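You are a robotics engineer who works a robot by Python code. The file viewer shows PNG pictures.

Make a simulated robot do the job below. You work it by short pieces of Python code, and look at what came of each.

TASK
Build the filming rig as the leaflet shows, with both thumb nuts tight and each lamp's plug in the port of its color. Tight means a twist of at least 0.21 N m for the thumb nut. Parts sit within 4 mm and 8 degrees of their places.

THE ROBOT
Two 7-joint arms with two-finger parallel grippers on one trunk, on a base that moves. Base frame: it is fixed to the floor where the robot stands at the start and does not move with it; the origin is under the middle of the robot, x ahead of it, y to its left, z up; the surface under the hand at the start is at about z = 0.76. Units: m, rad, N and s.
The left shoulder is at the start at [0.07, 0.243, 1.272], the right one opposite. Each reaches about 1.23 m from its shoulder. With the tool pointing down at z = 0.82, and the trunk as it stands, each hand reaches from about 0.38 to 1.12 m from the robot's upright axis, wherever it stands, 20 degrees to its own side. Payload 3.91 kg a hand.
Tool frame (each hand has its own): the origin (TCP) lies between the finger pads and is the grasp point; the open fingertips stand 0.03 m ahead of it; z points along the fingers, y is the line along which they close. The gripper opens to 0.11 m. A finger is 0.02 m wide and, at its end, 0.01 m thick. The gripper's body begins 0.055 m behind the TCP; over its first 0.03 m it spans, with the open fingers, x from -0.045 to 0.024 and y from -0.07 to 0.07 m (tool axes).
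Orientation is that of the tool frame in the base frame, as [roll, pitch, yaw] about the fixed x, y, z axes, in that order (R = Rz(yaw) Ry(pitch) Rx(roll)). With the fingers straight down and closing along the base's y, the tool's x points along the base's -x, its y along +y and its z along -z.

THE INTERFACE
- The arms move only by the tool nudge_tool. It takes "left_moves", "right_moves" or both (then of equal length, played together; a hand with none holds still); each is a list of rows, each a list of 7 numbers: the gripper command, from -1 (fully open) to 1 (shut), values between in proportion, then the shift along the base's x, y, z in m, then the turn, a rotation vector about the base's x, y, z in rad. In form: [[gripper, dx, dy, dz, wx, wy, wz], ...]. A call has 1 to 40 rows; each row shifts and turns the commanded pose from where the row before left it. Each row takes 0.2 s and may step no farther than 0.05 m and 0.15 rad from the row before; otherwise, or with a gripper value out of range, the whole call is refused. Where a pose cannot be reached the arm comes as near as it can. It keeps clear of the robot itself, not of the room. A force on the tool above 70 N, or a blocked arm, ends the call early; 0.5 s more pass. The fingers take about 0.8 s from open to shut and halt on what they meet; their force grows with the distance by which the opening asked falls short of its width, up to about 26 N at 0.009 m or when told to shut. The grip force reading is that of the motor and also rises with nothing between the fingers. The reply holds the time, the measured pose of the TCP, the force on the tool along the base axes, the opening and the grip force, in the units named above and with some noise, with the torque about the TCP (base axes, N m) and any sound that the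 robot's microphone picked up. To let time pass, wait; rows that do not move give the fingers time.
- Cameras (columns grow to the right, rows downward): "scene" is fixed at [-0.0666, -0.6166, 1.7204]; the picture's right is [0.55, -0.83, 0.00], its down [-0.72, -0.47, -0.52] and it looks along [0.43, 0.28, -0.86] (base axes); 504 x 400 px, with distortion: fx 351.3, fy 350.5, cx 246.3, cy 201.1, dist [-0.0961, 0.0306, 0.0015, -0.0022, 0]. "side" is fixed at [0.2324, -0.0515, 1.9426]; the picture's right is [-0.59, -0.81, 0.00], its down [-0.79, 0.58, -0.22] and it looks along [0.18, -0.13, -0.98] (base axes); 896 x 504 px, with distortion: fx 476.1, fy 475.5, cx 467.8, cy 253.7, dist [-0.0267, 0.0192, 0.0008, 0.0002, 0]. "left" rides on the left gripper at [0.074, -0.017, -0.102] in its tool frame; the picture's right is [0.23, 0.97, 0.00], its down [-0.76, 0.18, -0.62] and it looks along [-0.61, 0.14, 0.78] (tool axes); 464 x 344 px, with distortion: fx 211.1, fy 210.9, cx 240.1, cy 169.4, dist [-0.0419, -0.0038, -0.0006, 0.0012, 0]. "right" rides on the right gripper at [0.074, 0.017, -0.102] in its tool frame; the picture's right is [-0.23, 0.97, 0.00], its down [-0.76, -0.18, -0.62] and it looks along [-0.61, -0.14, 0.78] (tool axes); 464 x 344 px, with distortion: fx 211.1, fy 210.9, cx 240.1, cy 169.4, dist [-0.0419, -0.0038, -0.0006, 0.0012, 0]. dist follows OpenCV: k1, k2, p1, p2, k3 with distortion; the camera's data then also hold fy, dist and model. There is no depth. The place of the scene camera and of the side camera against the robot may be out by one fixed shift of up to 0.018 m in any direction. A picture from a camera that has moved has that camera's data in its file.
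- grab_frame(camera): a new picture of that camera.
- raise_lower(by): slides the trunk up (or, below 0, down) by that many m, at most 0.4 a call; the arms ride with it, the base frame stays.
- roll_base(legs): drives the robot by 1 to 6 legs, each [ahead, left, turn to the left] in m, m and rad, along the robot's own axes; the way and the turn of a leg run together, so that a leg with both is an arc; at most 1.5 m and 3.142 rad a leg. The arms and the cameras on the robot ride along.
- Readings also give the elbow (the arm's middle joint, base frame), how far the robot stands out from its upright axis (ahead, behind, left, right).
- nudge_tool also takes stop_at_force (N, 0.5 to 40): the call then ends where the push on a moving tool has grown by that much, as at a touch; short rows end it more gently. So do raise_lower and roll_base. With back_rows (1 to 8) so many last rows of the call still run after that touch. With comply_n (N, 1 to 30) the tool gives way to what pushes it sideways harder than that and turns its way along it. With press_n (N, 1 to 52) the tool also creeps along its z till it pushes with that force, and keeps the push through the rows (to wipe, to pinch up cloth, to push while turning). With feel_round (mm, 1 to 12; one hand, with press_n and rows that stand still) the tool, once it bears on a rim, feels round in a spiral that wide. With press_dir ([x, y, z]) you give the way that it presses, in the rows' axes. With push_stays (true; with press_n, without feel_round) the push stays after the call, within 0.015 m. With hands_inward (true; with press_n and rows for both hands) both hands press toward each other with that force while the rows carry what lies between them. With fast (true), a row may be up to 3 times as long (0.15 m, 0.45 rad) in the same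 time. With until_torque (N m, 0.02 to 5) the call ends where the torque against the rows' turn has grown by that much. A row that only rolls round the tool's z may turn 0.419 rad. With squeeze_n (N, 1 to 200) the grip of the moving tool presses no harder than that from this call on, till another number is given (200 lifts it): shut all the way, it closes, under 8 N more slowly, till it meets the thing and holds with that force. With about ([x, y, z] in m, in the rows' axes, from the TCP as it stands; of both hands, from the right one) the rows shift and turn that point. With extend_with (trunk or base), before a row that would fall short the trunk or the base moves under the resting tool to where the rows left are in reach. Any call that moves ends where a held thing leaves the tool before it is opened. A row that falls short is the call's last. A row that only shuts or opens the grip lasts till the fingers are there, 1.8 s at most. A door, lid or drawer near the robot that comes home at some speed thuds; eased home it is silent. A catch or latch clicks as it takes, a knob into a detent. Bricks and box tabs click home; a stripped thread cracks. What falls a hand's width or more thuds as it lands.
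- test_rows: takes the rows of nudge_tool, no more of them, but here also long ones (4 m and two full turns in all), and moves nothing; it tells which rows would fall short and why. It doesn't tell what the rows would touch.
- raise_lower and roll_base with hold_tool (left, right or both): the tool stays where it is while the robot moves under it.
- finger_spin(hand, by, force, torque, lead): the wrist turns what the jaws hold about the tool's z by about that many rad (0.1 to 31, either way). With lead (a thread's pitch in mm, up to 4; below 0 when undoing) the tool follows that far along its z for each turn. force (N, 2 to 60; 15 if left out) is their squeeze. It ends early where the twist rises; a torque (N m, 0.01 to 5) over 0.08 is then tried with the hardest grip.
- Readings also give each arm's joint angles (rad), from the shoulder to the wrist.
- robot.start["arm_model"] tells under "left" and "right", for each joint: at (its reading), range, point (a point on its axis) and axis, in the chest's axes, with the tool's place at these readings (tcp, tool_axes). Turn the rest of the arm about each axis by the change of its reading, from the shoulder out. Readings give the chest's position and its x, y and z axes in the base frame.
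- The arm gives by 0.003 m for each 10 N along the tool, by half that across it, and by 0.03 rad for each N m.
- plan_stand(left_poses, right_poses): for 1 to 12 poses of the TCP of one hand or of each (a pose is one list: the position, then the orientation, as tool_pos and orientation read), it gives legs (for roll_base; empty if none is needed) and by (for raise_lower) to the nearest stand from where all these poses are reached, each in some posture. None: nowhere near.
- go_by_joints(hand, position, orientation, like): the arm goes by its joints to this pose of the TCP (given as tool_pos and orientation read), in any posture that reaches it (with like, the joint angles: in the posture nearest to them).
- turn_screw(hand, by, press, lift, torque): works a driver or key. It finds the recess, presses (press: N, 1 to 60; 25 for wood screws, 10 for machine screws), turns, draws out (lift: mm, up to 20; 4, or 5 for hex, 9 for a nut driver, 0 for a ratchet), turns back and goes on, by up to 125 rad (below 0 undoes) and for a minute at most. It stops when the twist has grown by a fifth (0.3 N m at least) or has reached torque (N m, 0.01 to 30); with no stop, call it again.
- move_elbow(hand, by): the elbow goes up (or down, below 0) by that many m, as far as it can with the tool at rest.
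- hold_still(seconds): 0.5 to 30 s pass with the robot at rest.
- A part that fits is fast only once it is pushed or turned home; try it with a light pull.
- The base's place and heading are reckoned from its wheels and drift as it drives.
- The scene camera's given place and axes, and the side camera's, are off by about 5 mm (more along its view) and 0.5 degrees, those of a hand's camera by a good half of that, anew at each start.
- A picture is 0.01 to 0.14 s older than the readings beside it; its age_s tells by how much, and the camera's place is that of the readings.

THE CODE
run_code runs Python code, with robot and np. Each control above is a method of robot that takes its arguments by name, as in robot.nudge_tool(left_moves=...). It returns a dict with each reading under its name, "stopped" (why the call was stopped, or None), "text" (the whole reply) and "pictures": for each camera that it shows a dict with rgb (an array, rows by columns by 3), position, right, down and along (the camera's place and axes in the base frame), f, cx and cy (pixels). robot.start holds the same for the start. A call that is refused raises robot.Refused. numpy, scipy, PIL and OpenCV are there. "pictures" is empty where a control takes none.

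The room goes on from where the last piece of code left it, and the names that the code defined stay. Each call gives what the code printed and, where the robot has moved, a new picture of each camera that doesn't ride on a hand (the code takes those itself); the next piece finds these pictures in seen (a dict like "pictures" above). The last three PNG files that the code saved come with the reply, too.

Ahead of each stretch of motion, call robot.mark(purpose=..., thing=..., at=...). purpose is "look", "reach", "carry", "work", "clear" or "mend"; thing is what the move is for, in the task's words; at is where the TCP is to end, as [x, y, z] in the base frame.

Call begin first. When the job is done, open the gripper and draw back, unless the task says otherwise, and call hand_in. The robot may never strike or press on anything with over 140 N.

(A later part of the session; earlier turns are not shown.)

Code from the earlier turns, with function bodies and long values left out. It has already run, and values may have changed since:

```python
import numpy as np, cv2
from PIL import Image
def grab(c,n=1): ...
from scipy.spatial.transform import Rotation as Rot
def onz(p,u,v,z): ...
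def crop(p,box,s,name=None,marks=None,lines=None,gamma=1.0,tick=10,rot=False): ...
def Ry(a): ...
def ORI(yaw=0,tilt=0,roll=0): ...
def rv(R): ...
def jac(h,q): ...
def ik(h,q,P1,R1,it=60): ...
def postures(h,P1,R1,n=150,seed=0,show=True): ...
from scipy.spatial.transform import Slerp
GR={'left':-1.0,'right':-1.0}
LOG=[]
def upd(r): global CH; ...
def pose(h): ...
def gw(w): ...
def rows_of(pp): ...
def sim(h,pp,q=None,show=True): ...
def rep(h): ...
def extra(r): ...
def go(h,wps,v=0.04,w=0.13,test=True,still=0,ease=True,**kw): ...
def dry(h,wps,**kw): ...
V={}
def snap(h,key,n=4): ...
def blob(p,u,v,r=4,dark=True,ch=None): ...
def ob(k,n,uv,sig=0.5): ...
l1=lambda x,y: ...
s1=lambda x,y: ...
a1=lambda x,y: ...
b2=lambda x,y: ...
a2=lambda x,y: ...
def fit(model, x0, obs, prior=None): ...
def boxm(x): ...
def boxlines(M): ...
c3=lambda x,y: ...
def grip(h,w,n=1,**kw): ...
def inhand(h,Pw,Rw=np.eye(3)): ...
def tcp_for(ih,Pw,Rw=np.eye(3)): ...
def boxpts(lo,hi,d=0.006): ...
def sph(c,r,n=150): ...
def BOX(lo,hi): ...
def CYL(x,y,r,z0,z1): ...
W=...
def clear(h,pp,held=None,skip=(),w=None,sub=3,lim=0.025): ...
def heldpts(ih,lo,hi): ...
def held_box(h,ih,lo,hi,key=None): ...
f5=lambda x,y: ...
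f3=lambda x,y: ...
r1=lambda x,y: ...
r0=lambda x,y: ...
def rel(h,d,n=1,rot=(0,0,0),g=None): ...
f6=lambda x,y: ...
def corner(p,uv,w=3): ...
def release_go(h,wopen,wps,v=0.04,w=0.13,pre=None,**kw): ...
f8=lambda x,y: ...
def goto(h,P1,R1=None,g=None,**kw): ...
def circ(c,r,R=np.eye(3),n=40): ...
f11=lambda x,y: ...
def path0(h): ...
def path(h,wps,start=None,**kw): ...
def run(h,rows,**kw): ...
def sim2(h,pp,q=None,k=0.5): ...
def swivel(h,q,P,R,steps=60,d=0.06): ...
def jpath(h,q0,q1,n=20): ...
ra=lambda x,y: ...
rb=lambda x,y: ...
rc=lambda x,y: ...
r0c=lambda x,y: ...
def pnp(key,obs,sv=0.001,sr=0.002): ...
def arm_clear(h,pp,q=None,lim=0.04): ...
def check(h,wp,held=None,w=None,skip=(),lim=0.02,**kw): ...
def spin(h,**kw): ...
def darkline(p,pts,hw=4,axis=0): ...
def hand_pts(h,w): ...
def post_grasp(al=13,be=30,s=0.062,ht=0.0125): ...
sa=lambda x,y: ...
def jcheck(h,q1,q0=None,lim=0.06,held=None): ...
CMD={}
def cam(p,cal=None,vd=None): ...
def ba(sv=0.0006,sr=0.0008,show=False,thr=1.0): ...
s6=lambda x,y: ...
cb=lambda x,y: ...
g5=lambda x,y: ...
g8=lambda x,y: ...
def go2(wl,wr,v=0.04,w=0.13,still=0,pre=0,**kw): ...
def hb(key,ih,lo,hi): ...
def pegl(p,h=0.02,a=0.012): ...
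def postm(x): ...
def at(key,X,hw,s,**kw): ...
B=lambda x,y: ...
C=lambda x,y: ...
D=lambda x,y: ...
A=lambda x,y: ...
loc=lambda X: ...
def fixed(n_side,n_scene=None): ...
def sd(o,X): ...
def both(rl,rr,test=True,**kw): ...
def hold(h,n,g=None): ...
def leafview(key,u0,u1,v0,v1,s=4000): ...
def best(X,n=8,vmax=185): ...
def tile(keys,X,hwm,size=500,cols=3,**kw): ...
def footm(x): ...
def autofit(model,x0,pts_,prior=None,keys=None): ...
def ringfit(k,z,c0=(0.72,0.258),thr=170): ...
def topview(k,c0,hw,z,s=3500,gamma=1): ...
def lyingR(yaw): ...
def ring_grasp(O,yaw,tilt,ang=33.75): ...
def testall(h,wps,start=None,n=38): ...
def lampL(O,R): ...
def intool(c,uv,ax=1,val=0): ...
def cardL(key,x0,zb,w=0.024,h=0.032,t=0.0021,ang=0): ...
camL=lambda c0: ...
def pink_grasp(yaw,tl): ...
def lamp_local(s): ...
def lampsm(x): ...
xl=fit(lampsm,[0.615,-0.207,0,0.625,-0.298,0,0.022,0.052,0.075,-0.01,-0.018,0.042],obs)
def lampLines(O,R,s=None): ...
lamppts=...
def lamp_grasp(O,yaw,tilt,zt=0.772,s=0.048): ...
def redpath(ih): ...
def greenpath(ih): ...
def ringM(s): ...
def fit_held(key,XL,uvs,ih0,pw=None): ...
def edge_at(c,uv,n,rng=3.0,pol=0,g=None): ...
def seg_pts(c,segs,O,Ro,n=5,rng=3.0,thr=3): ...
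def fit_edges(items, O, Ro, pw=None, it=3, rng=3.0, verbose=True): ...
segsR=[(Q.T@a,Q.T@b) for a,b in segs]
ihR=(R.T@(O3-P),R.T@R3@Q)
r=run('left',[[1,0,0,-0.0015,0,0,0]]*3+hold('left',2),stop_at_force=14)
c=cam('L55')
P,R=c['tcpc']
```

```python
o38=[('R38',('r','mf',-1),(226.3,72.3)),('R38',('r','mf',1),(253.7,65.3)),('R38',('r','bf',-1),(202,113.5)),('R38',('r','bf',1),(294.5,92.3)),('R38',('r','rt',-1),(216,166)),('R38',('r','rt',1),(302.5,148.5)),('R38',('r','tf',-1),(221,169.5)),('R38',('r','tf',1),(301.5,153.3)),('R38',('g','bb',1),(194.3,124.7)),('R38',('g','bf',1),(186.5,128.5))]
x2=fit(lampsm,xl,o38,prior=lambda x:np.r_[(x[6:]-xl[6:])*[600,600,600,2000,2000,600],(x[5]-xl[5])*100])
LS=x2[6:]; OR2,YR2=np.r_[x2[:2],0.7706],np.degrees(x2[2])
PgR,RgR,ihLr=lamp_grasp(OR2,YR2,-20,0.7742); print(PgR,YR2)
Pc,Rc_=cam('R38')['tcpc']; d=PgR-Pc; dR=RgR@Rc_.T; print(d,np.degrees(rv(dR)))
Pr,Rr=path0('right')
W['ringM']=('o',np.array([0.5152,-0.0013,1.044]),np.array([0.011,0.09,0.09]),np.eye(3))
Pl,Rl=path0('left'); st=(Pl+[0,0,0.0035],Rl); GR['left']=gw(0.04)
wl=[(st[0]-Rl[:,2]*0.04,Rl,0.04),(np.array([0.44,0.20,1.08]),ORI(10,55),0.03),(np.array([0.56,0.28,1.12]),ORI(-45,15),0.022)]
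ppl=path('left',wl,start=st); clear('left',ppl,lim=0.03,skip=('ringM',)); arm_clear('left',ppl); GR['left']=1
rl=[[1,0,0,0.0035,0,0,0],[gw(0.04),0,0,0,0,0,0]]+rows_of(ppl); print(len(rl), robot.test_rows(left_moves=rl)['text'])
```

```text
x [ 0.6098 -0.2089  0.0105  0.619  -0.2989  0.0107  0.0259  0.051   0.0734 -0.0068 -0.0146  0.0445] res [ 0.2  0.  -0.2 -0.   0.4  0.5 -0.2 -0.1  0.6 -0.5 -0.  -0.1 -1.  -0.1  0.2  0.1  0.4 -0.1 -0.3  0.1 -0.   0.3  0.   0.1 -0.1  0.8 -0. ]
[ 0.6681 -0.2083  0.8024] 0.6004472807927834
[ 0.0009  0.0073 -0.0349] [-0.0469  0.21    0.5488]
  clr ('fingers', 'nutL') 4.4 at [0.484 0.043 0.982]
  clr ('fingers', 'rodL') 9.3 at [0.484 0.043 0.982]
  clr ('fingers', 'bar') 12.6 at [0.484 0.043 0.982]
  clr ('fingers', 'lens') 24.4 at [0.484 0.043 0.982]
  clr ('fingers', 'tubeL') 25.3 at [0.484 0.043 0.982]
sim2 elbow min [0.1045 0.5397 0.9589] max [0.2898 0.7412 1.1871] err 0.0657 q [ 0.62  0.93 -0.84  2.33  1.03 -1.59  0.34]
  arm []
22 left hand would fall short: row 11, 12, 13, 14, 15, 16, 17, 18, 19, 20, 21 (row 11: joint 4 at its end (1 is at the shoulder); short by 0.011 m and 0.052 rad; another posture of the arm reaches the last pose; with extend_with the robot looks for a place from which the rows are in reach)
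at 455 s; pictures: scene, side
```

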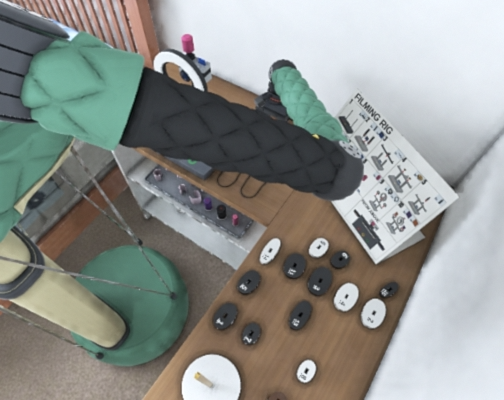

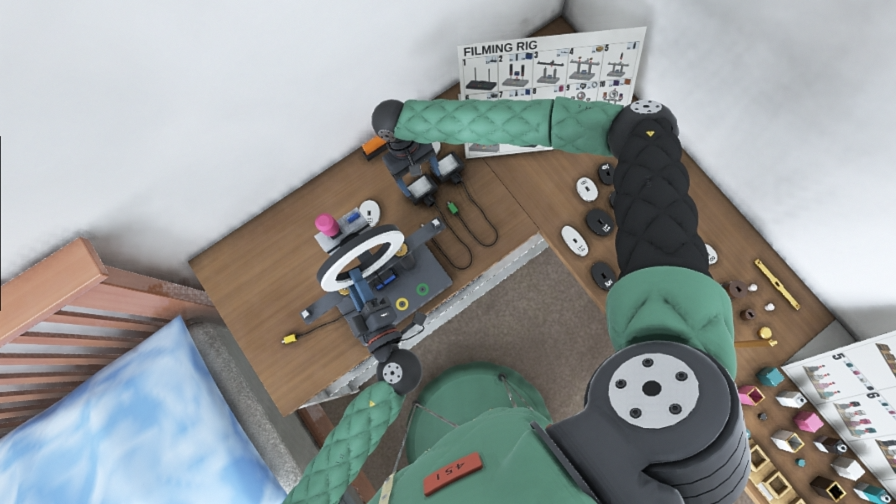

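```python
def tryleft(wl,st):
    GR['left']=gw(0.04); ppl=path('left',wl,start=st); GR['left']=1
    clear('left',ppl[3:],lim=0.03); E=arm_clear('left',ppl); print('q4max',E[:,7].max().round(2))
    rl=[[1,0,0,0.0035,0,0,0],[gw(0.04),0,0,0,0,0,0]]+rows_of(ppl); print(len(rl), robot.test_rows(left_moves=rl)['text']); return rl
print(Rl.round(2))
Rmid=Slerp([0,1],Rot.from_matrix([Rl,ORI(-60,10)]))
wl=[(st[0]-Rl[:,2]*0.035,Rl,0.04),(np.array([0.475,0.15,1.005]),Rmid(0.1).as_matrix(),0.035),(np.array([0.57,0.23,1.02]),Rmid(0.5).as_matrix(),0.03),(np.array([0.66,0.22,1.03]),ORI(-60,10),0.022)]
rl=tryleft(wl,st)
```

```text
[[-0.14  0.02  0.99]
 [-0.84  0.53 -0.13]
 [-0.53 -0.85 -0.06]]
  clr ('fingers', 'ringM') 8.3 at [0.468 0.113 0.997]
  clr ('fingers', 'pL') 23.4 at [0.481 0.152 1.005]
sim2 elbow min [0.11   0.5397 0.9589] max [0.4661 0.7808 1.3837] err 0.0 q [ 1.42  0.8  -1.87  2.    1.26 -1.08  0.23]
  arm []
q4max 2.33
22 every row is in reach
at 455 s; pictures: scene, side
```

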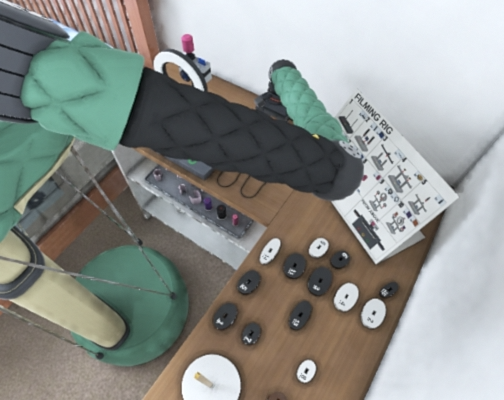

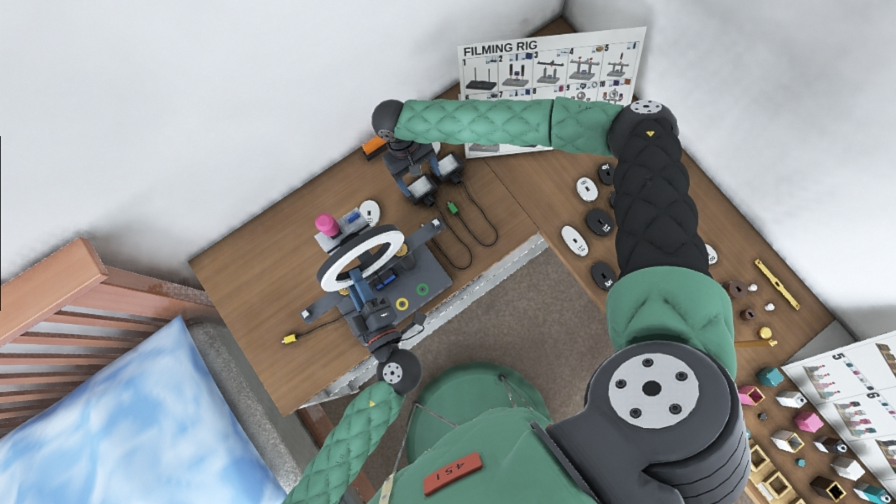

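```python
z=Rl[:,2]; g=gw(0.04); st2=(st[0]-z*0.026,Rl)
wl=[(st[0]-z*0.042+[0,0.02,0.003],Rl,0.04),(np.array([0.467,0.15,1.005]),Rmid(0.1).as_matrix(),0.035),(np.array([0.57,0.235,1.02]),Rmid(0.5).as_matrix(),0.03),(np.array([0.66,0.22,1.03]),ORI(-60,10),0.022)]
GR['left']=g; ppl=path('left',wl,start=st2); GR['left']=1; clear('left',ppl,lim=0.025)
rl=[[1,0,0,0.0035,0,0,0],[g,0,0,0,0,0,0],[g,*(-z*0.011),0,0,0],[g,*(-z*0.015),0,0,0]]+rows_of(ppl)
rr=rows_of(path('right',[(Pr+[d[0],d[1],-0.014],dR@Rr,0.0805)],v=0.006))
robot.mark(purpose='clear',thing='ring light (left hand); right hand reaches the red-plug lamp',at=[0.66,0.22,1.03])
r=both(rl,hold('right',len(rl)-len(rr)-1)+rr)
snap('right','R39'); snap('left','L56'); c=cam('R39'); print(c['tcpc'][0],PgR)
P,R=c['tcpc']
foot=[[np.array([P[0]+dx,P[1]+s*w_,0.785]) for dx in(-0.02,0.005)] for s in(-1,1) for w_ in(0.0402,0.0507)]
crop(c,(150,50,340,200),7,'a.png',tick=10,gamma=0.6,lines=lampLines(OR2,lyingR(YR2))+foot)
fixed('S13','C11'); Image.fromarray(at('S13',[0.5,0.03,0.85],130,5,tick=50)).save('b.png')
```

```text
clr ('fingers', 'ringM') 12.1 at [0.461 0.05  0.984]
  clr ('fingers', 'nutL') 12.7 at [0.461 0.05  0.984]
  clr ('fingers', 'rodL') 21.7 at [0.461 0.05  0.984]
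  clr ('fingers', 'bar') 22.1 at [0.461 0.05  0.984]
  clr ('fingers', 'pL') 24.4 at [0.481 0.162 1.007]
left t 460.2 P [0.6614 0.2218 1.0298] z [ 0.082 -0.159 -0.984] y [ 0.865  0.501 -0.008] F [0.4, 0.4, -0.4] T [-0.03, -0.01, 0.0] w 0.0222 gf 0.1
   q [1.422, 0.822, -1.862, 2.03, 1.244, -1.084, 0.241] el [0.4589, 0.6928, 1.3832] chest [0.0128, 0.0777, 1.4519]
   err [ 1.4  1.8 -0.2]
right t 460.2 P [ 0.6685 -0.2089  0.8235] z [-0.341 -0.004 -0.94 ] y [-0.01   1.    -0.001] F [-0.2, 0.3, 1.2] T [0.0, 0.0, 0.0] w 0.0809 gf 0.0
   q [0.766, 0.773, -1.258, 1.562, 1.241, -1.546, 0.73] el [0.3637, -0.5177, 1.1629] chest [0.0128, 0.0777, 1.4519]
   err [-2.4 -7.8 -0.9]
[ 0.6685 -0.2088  0.8237] [ 0.6681 -0.2083  0.8024]
at 460 s; pictures: scene, side, a.png, b.png
```

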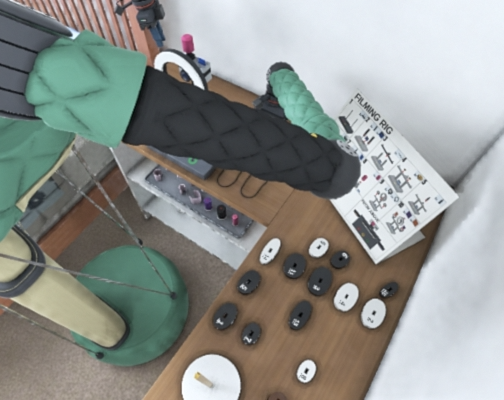

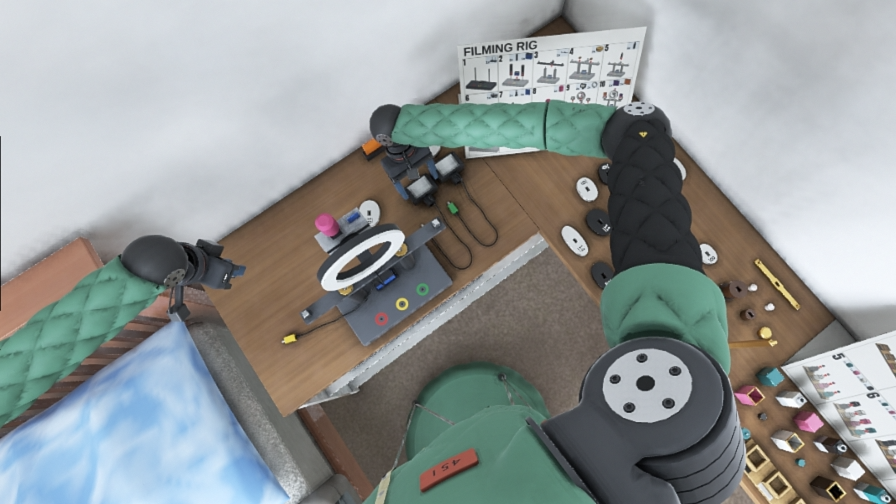

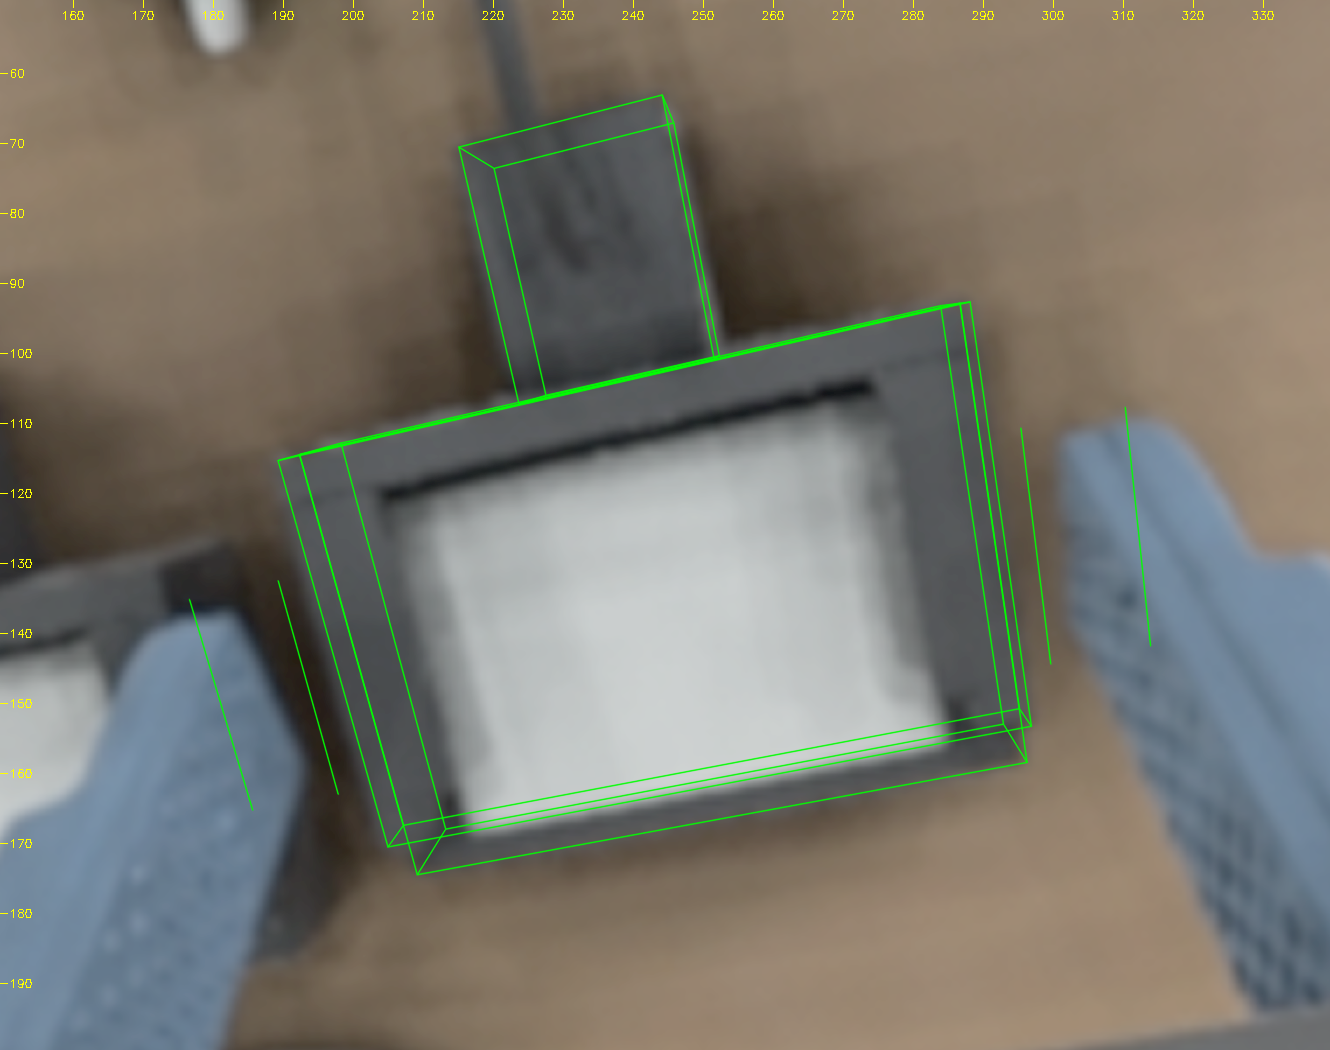

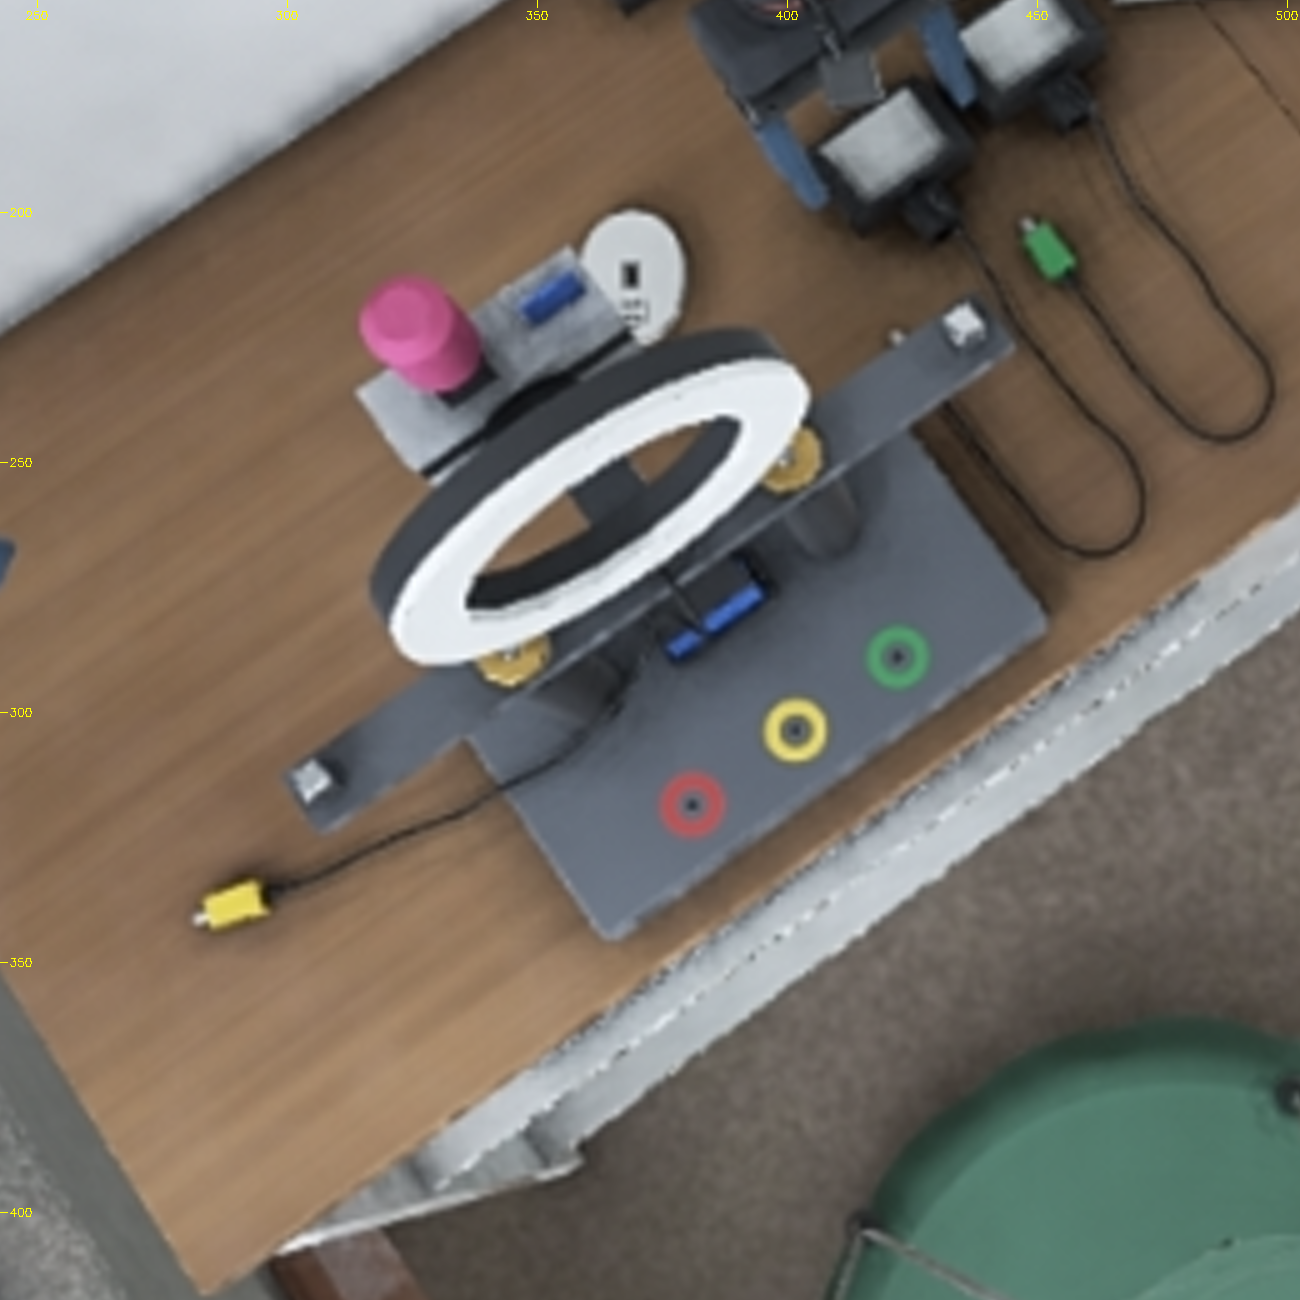

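```python
CMD['right']=pose('right')
robot.mark(purpose='reach',thing='red-plug lamp',at=[float(v) for v in PgR])
g=gw(0.0805)
r=run('right',[[g,0,0.0001,-0.0053,0,0,0]]*4,stop_at_force=4)
if not r['stopped']:
    snap('right','R40'); r=grip('right',0)
snap('right','R41'); c=cam('R41'); print(c['tcpc'][0],PgR)
crop(c,(150,40,340,220),6,'a.png',tick=10,gamma=0.6,lines=lampLines(OR2,lyingR(YR2)))
```

```text
right t 461.4 P [ 0.67   -0.2066  0.8024] z [-0.341 -0.004 -0.94 ] y [-0.01   1.    -0.001] F [-0.7, -0.4, -0.2] T [-0.02, -0.01, -0.04] w 0.0809 gf 0.0
   q [0.752, 0.756, -1.264, 1.525, 1.227, -1.525, 0.714] el [0.3626, -0.5082, 1.1543] chest [0.0127, 0.078, 1.4519]
   err mm [1.5 1.9 0.1] mrad [0. 0. 0.]
right t 462.2 P [ 0.6702 -0.2068  0.8021] z [-0.342 -0.004 -0.94 ] y [-0.01   1.    -0.001] F [0.9, 0.1, -0.5] T [-0.03, -0.05, 0.0] w 0.0734 gf 25.9
   q [0.752, 0.754, -1.264, 1.524, 1.227, -1.527, 0.712] el [0.3626, -0.5082, 1.1543] chest [0.0127, 0.0781, 1.4519]
   err mm [ 1.7  1.7 -0.2] mrad [-0.  1.  0.]
[ 0.6701 -0.2063  0.8024] [ 0.6681 -0.2083  0.8024]
at 462 s; pictures: scene, side, a.png
```

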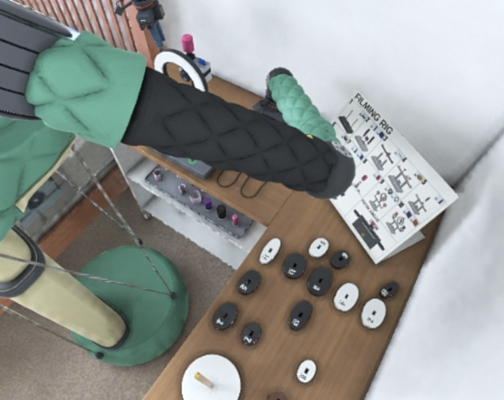

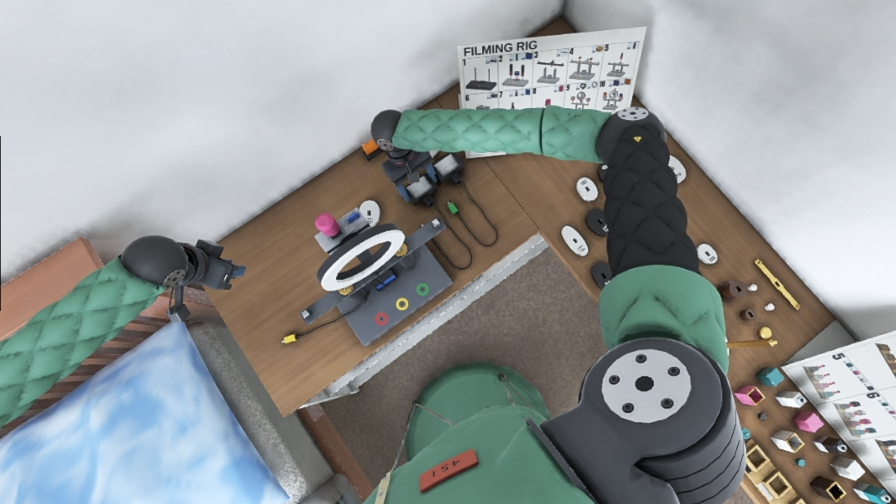

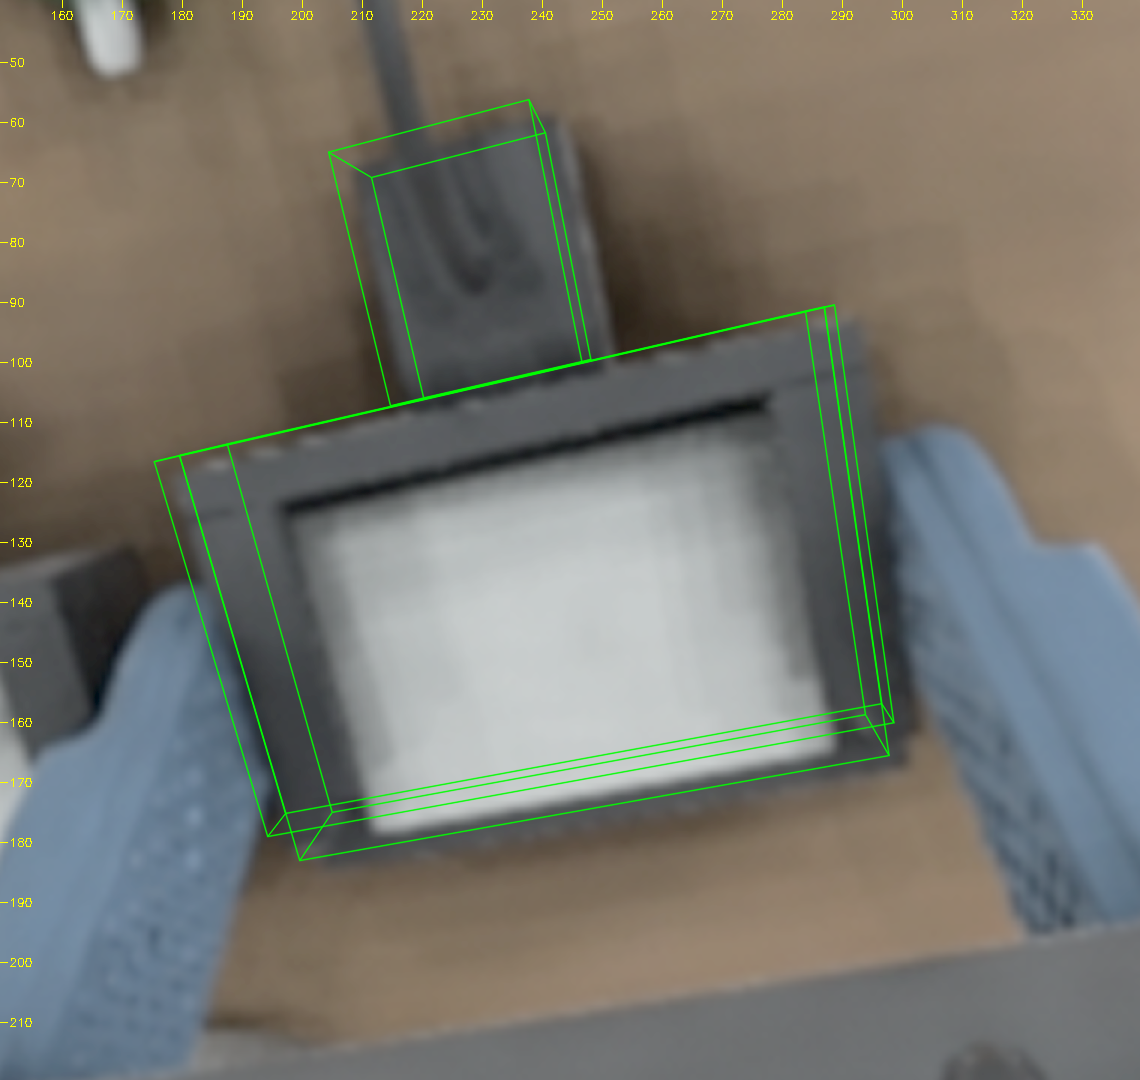

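```python
def lamp_fit(key,cor,ih0,pw=None):
    Lc=lamp_local(LS); return fit_held(key,np.array([Lc[k] for k,_ in cor]),np.array([uv for _,uv in cor]),ih0,pw)
c=cam('R41'); P,R=c['tcpc']; ih0=(R.T@(OR2-P),R.T@lyingR(YR2))
ihLr,_,_=lamp_fit('R41',[(('mf',-1),(208,66.7)),(('mf',1),(242.8,58.5)),(('bf',-1),(178.3,118.5)),(('bf',1),(293.3,92.7)),(('tf',-1),(202.5,185)),(('tf',1),(301.3,167.5))],ih0,pw=np.array([0,0,2000,200,200,0]))
print(ihLr[0])
W.pop('lampR'); pL=np.array([0.5156,0.1635,0.9525])
ih=ihLr; O0=P+R@ih[0]
wc=[tcp_for(ih,O0+[0,0.002,0.04],R@ih[1])+(0,),tcp_for(ih,[0.55,-0.245,0.885],Ry(84))+(0,),tcp_for(ih,[0.44,-0.235,0.935],Ry(78))+(0,),tcp_for(ih,[0.415,-0.06,0.955],Ry(62))+(0,),tcp_for(ih,[0.445,0.11,0.968],Ry(18))+(0,),tcp_for(ih,[0.49,0.16,0.972],Ry(2))+(0,),tcp_for(ih,pL+[0,0,0.011])+(0,)]
E=check('right',wc,held=lamppts@ih[1].T+ih[0],w=0.0734,lim=0.03,skip=('table',)); print(E[:,7].max())
W['filters']=BOX([0.822,-0.282,0.76],[0.829,-0.149,0.823])
Rf=Ry(-15.5)@ORI(-90,0); Pf=np.array([0.8271,-0.1797,0.8145])-0.03*Rf[:,2]
wl=[(np.array([0.735,0.05,1.0]),Ry(-8)@ORI(-82,3),0.022),(Pf+[-0.025,0.02,0.09],Rf,0.02),(Pf+[-0.003,0,0.036],Rf,0.018)]
E=check('left',wl+[(Pf,Rf,0.014)],lim=0.03)
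rl=rows_of(path('left',wl)); rr=rows_of(path('right',wc,v=0.04,w=0.11)); print(len(rl),len(rr))
print(robot.test_rows(left_moves=hold('left',len(rr)-len(rl))+rl,right_moves=rr)['text'])
```

```text
res [ 0.6  0.2 -0.7 -0.1  0.8 -0.2 -0.4  0.1  0.1 -0.3 -0.2  0.1  0.   0.   0.4 -0.1 -0.2 -0. ]
sd [0.0001 0.0002 0.0002 0.0025 0.0024 0.0031]
O [ 0.6117 -0.2065  0.7708] rot deg [-0.3521 89.952   0.3061]
[0.0441 0.0005 0.0496]
22 rows every row is in reach
  clr ('held', 'pR') -2.6 at [ 0.483 -0.203  0.984]
  clr ('body', 'ringM') 2.3 at [ 0.461 -0.102  1.003]
  clr ('held', 'ringM') 5.1 at [ 0.467 -0.127  0.998]
  clr ('fingers', 'lampG') 6.9 at [ 0.669 -0.208  0.808]
  clr ('fingers', 'pR') 9.2 at [ 0.509 -0.235  0.969]
  clr ('held', 'bar') 9.9 at [ 0.486 -0.216  0.982]
  clr ('held', 'pL') 11.5 at [0.484 0.163 1.022]
  clr ('fingers', 'bar') 12.1 at [ 0.509 -0.235  0.969]
  clr ('held', 'lampG') 18.2 at [ 0.669 -0.208  0.808]
  clr ('held', 'nutR') 20.1 at [ 0.467 -0.127  0.998]
  clr ('fingers', 'ringM') 20.5 at [0.484 0.163 1.022]
  clr ('held', 'rodR') 24.7 at [ 0.464 -0.115  1.   ]
sim2 elbow min [ 0.2435 -0.6388  1.0269] max [ 0.3849 -0.3294  1.2633] err 0.0 q [ 0.6   0.38 -1.6   2.19 -0.65 -1.78  1.45]
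  arm [(('fore', 'ringM'), 34)]
2.446897968821405
15 rows left hand would fall short: row 11, 12, 13, 14, 15 (row 11: the arm would meet the other arm; short by 0.012 m and 0.017 rad; the last pose is in reach with the trunk moved by -0.15 m; with extend_with the robot looks for a place from which the rows are in reach)
  clr ('fingers', 'filters') 1.6 at [ 0.819 -0.18   0.843]
  clr ('body', 'wall') 2.2 at [ 0.819 -0.18   0.843]
  clr ('fingers', 'wall') 14.1 at [ 0.819 -0.18   0.843]
sim2 elbow min [0.4798 0.2193 1.2509] max [0.6008 0.6752 1.378 ] err 0.0 q [ 1.21 -0.13 -1.94  0.95  1.14 -1.03 -0.25]
  arm [(('fore', 'micM'), 7), (('fore', 'camB'), 37), (('fore', 'camP'), 39)]
14 24
every row is in reach
at 462 s; pictures: scene, side
```

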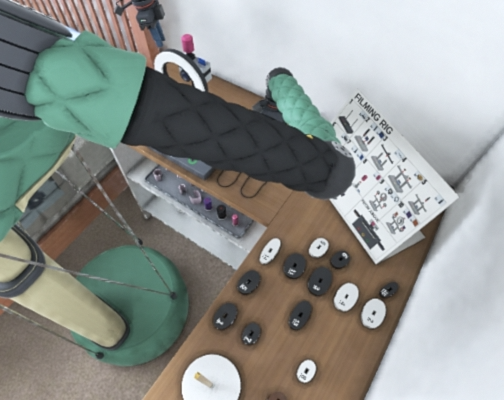

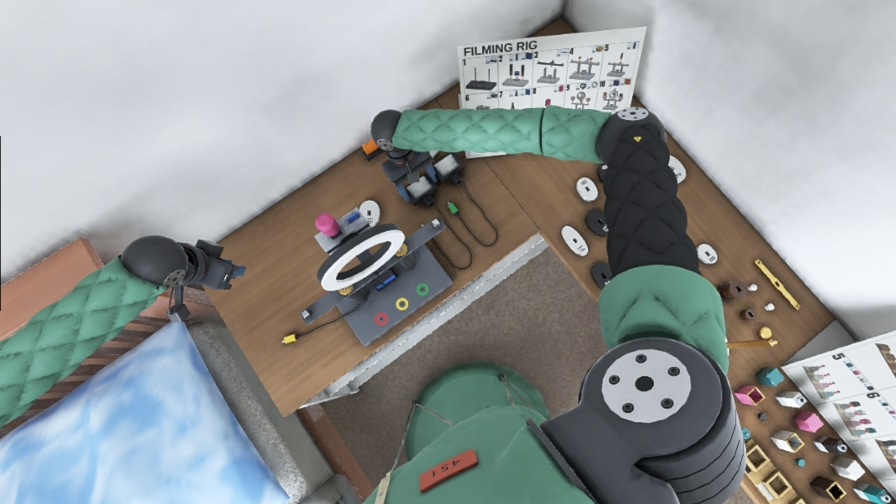

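```python
W['cabY']=BOX([0.465,-0.005,0.86],[0.505,0.03,0.95])
wc=[tcp_for(ih,O0+[0,0.002,0.035],R@ih[1])+(0,),tcp_for(ih,[0.53,-0.25,0.845],Ry(82))+(0,),tcp_for(ih,[0.42,-0.245,0.87],Ry(62))+(0,),tcp_for(ih,[0.395,-0.06,0.89],Ry(50))+(0,),tcp_for(ih,[0.425,0.10,0.94],Ry(22))+(0,),tcp_for(ih,[0.48,0.16,0.972],Ry(2))+(0,),tcp_for(ih,pL+[0,0,0.011])+(0,)]
E=check('right',wc,held=lamppts@ih[1].T+ih[0],w=0.0734,lim=0.03,skip=('table',)); print(E[:,7].max())
```

```text
21 rows every row is in reach
  clr ('held', 'cabY') 3.1 at [ 0.419 -0.027  0.963]
  clr ('fingers', 'lampG') 7.0 at [ 0.669 -0.208  0.808]
  clr ('held', 'pL') 11.5 at [0.484 0.163 1.022]
  clr ('fingers', 'bar') 15.7 at [ 0.496 -0.247  0.913]
  clr ('held', 'lampG') 18.3 at [ 0.666 -0.208  0.827]
  clr ('fingers', 'ringM') 20.5 at [0.484 0.163 1.022]
  clr ('held', 'bar') 20.6 at [ 0.449 -0.207  0.931]
  clr ('fingers', 'pR') 20.9 at [ 0.496 -0.247  0.913]
  clr ('body', 'pR') 21.4 at [ 0.534 -0.248  0.9  ]
  clr ('fingers', 'cabY') 23.9 at [ 0.419 -0.002  0.972]
  clr ('held', 'ringM') 24.6 at [0.438 0.137 1.022]
  clr ('body', 'bar') 26.9 at [ 0.546 -0.249  0.896]
  clr ('held', 'tubeR') 29.8 at [ 0.431 -0.117  0.944]
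sim2 elbow min [ 0.1971 -0.6531  1.0003] max [ 0.3684 -0.3293  1.2635] err 0.0 q [ 0.5   0.38 -1.51  2.19 -0.7  -1.72  1.37]
  arm []
2.4275090096798193
at 462 s; pictures: scene, side
```

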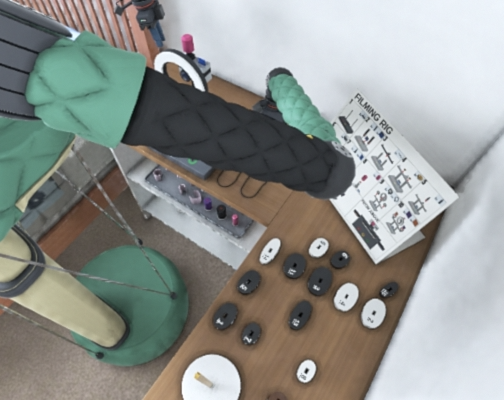

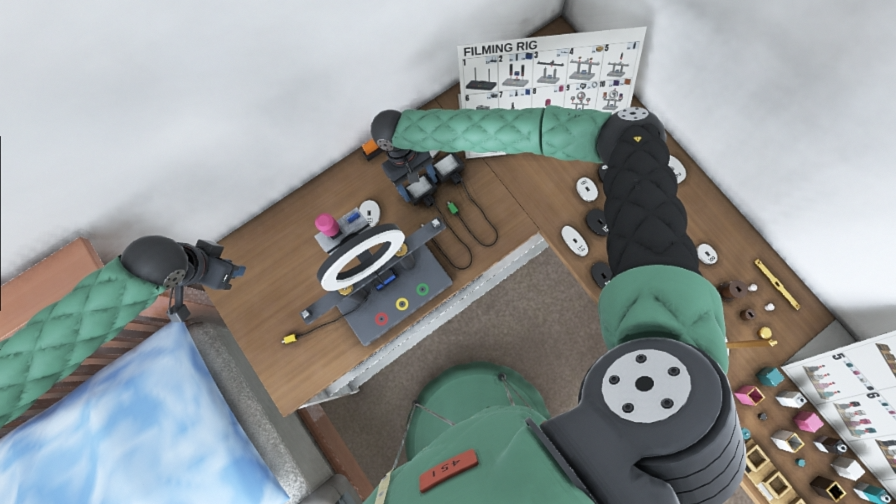

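```python
wc[1]=tcp_for(ih,[0.53,-0.256,0.845],Ry(82))+(0,); wc[2]=tcp_for(ih,[0.415,-0.252,0.87],Ry(62))+(0,); wc[3]=tcp_for(ih,[0.388,-0.06,0.89],Ry(48))+(0,); wc[4]=tcp_for(ih,[0.42,0.085,0.935],Ry(22))+(0,)
robot.mark(purpose='carry',thing='red-plug lamp to the left peg',at=[float(v) for v in wc[-1][0]])
r=go('right',wc[:5],v=0.034,w=0.11)
fixed('S14','C12'); snap('right','R42')
Image.fromarray(np.hstack([at('S14',[0.47,-0.05,0.85],110,3.5,tick=50),at('C12',[0.47,-0.05,0.82],70,5.5,tick=50)])).save('a.png')
crop(cam('R42'),(0,0,464,344),3,'b.png',tick=50)
```

```text
right t 467.5 P [0.4137 0.0879 1.0022] z [ 0.74   0.001 -0.673] y [-0.003  1.    -0.002] F [-0.3, -0.4, -1.1] T [0.0, 0.01, -0.03] w 0.0734 gf 26.1
   q [0.522, 0.52, -1.552, 2.393, -0.321, -1.852, 1.457] el [0.3146, -0.4026, 1.0335] chest [0.0122, 0.0814, 1.4517]
   err mm [1.  3.2 1.2] mrad [1.7 3.7 0.7]
at 468 s; pictures: scene, side, a.png, b.png
```

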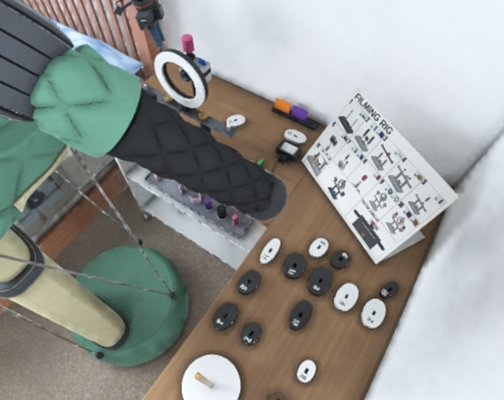

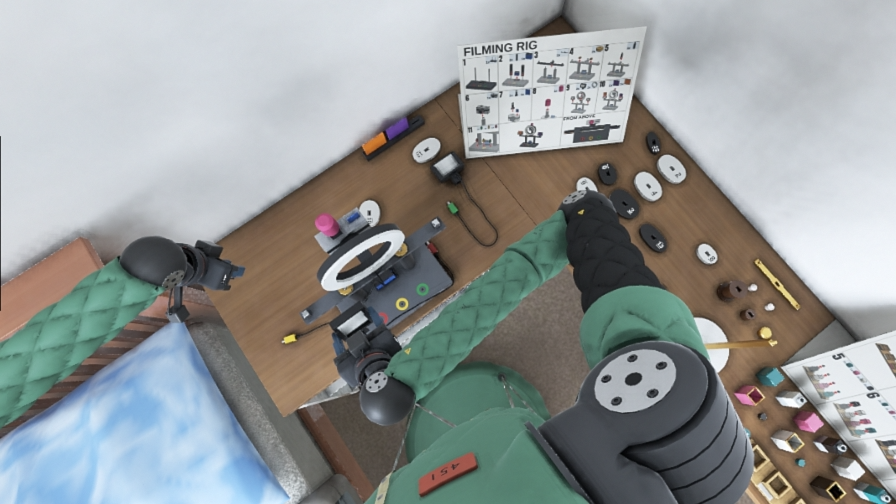

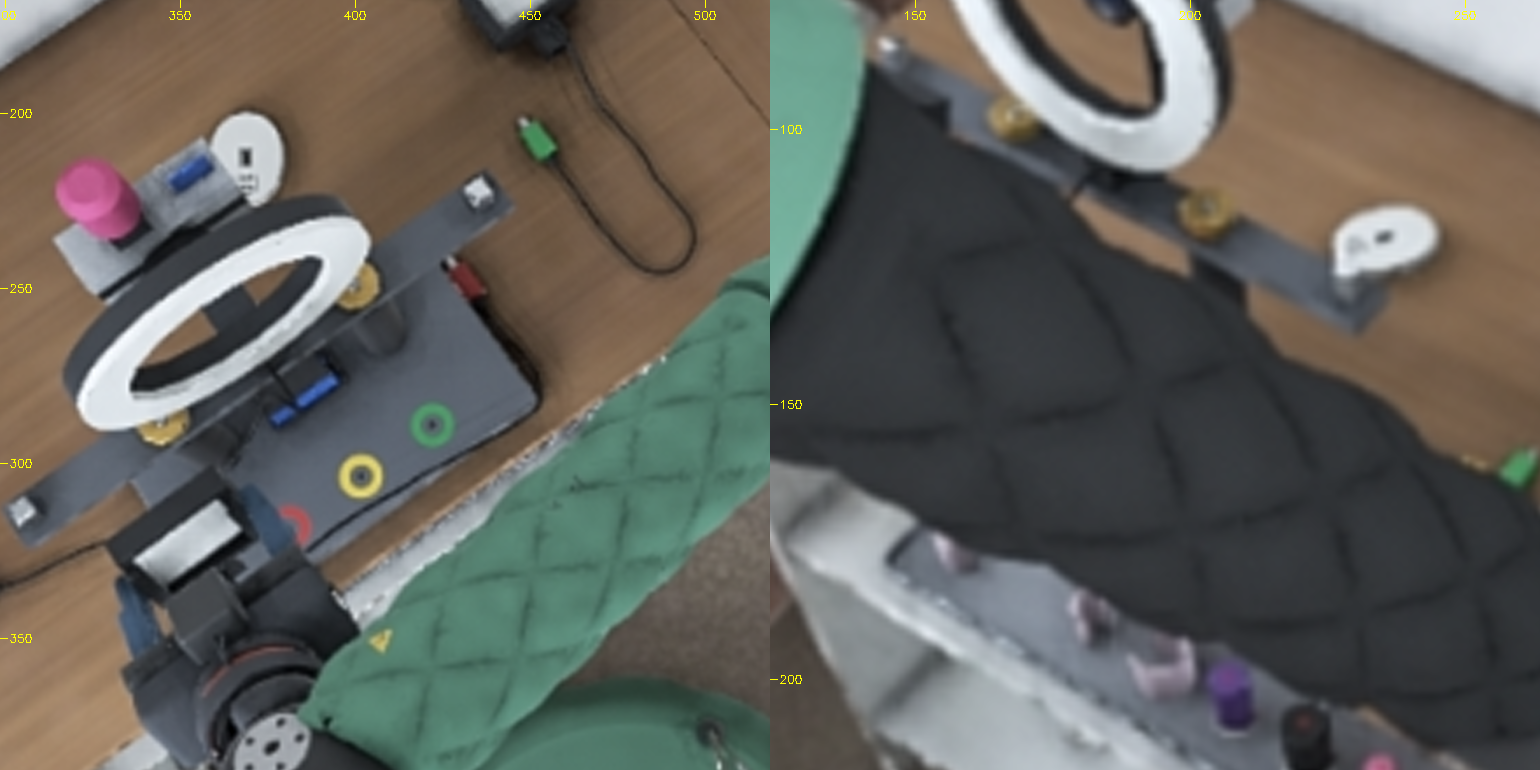

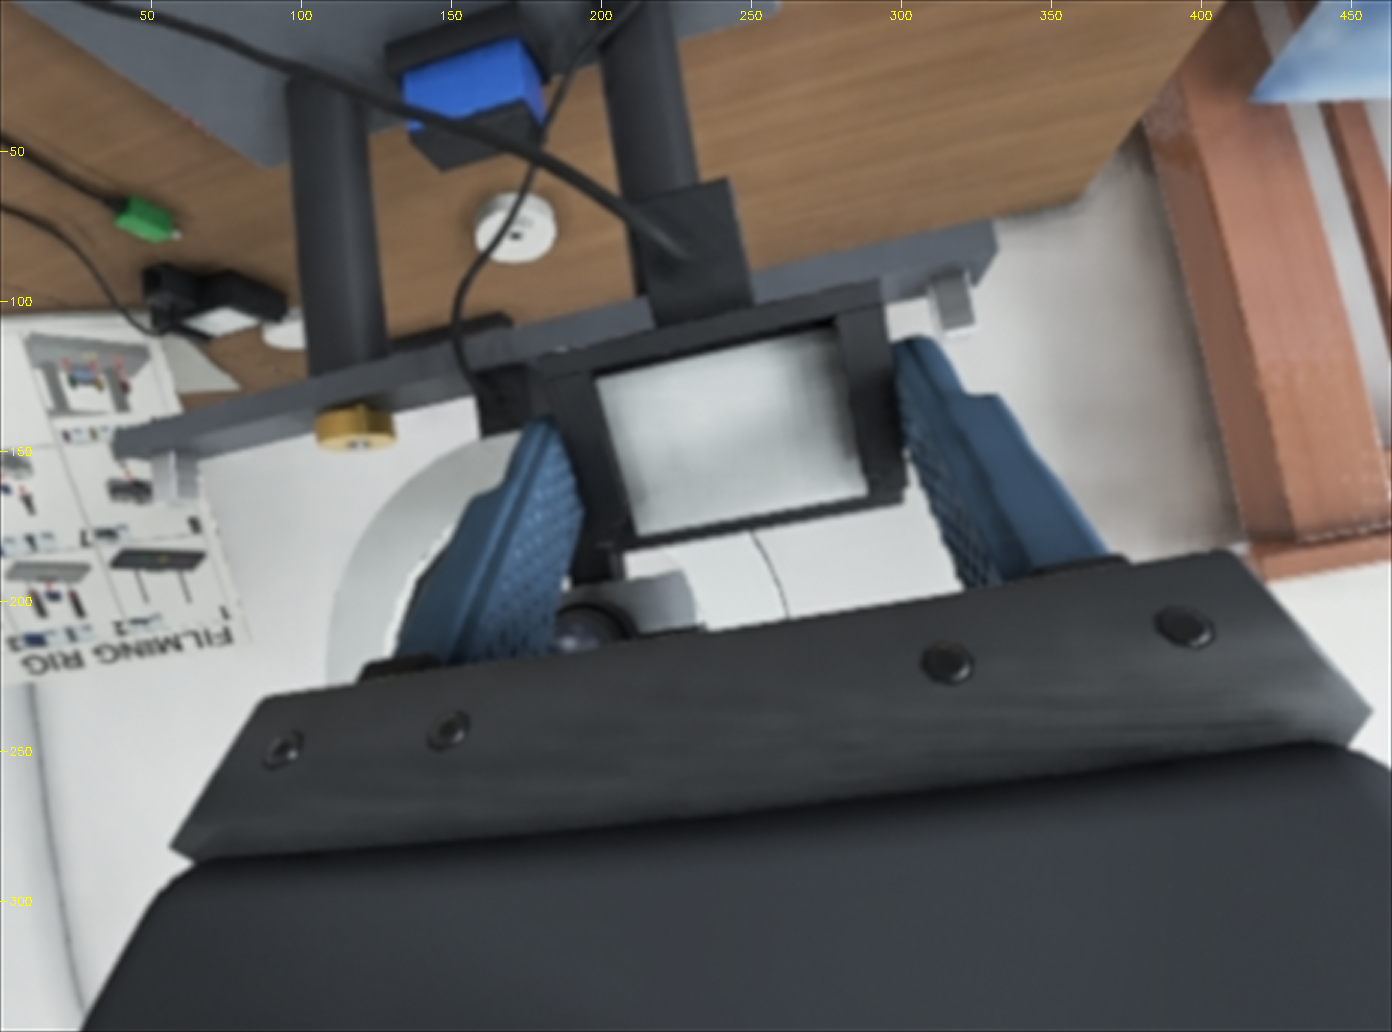

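```python
p=grab('side',16); p['hand']='side'; V['S15']=p
B=boxlines(boxm([0.4776,-0.0012,0,0.13,0.26,0.76,0.79]))
Image.fromarray(np.hstack([at('S15',[0.44,-0.11,0.78],36,10.5,tick=10,gamma=0.6),at('S15',[0.44,-0.11,0.78],36,10.5,tick=10,gamma=0.6,lines=B)])).save('a.png')
c=cam('S15')
for uv in[(427.5,242),(436,252.5),(452.5,278),(452,286)]: print(onz(c,*uv,0.768).round(3),onz(c,*uv,0.79).round(3))
```

```text
[ 0.536 -0.141  0.768] [ 0.53  -0.139  0.79 ]
[ 0.501 -0.142  0.768] [ 0.496 -0.14   0.79 ]
[ 0.424 -0.137  0.768] [ 0.421 -0.136  0.79 ]
[ 0.409 -0.125  0.768] [ 0.405 -0.123  0.79 ]
at 468 s; pictures: a.png
```

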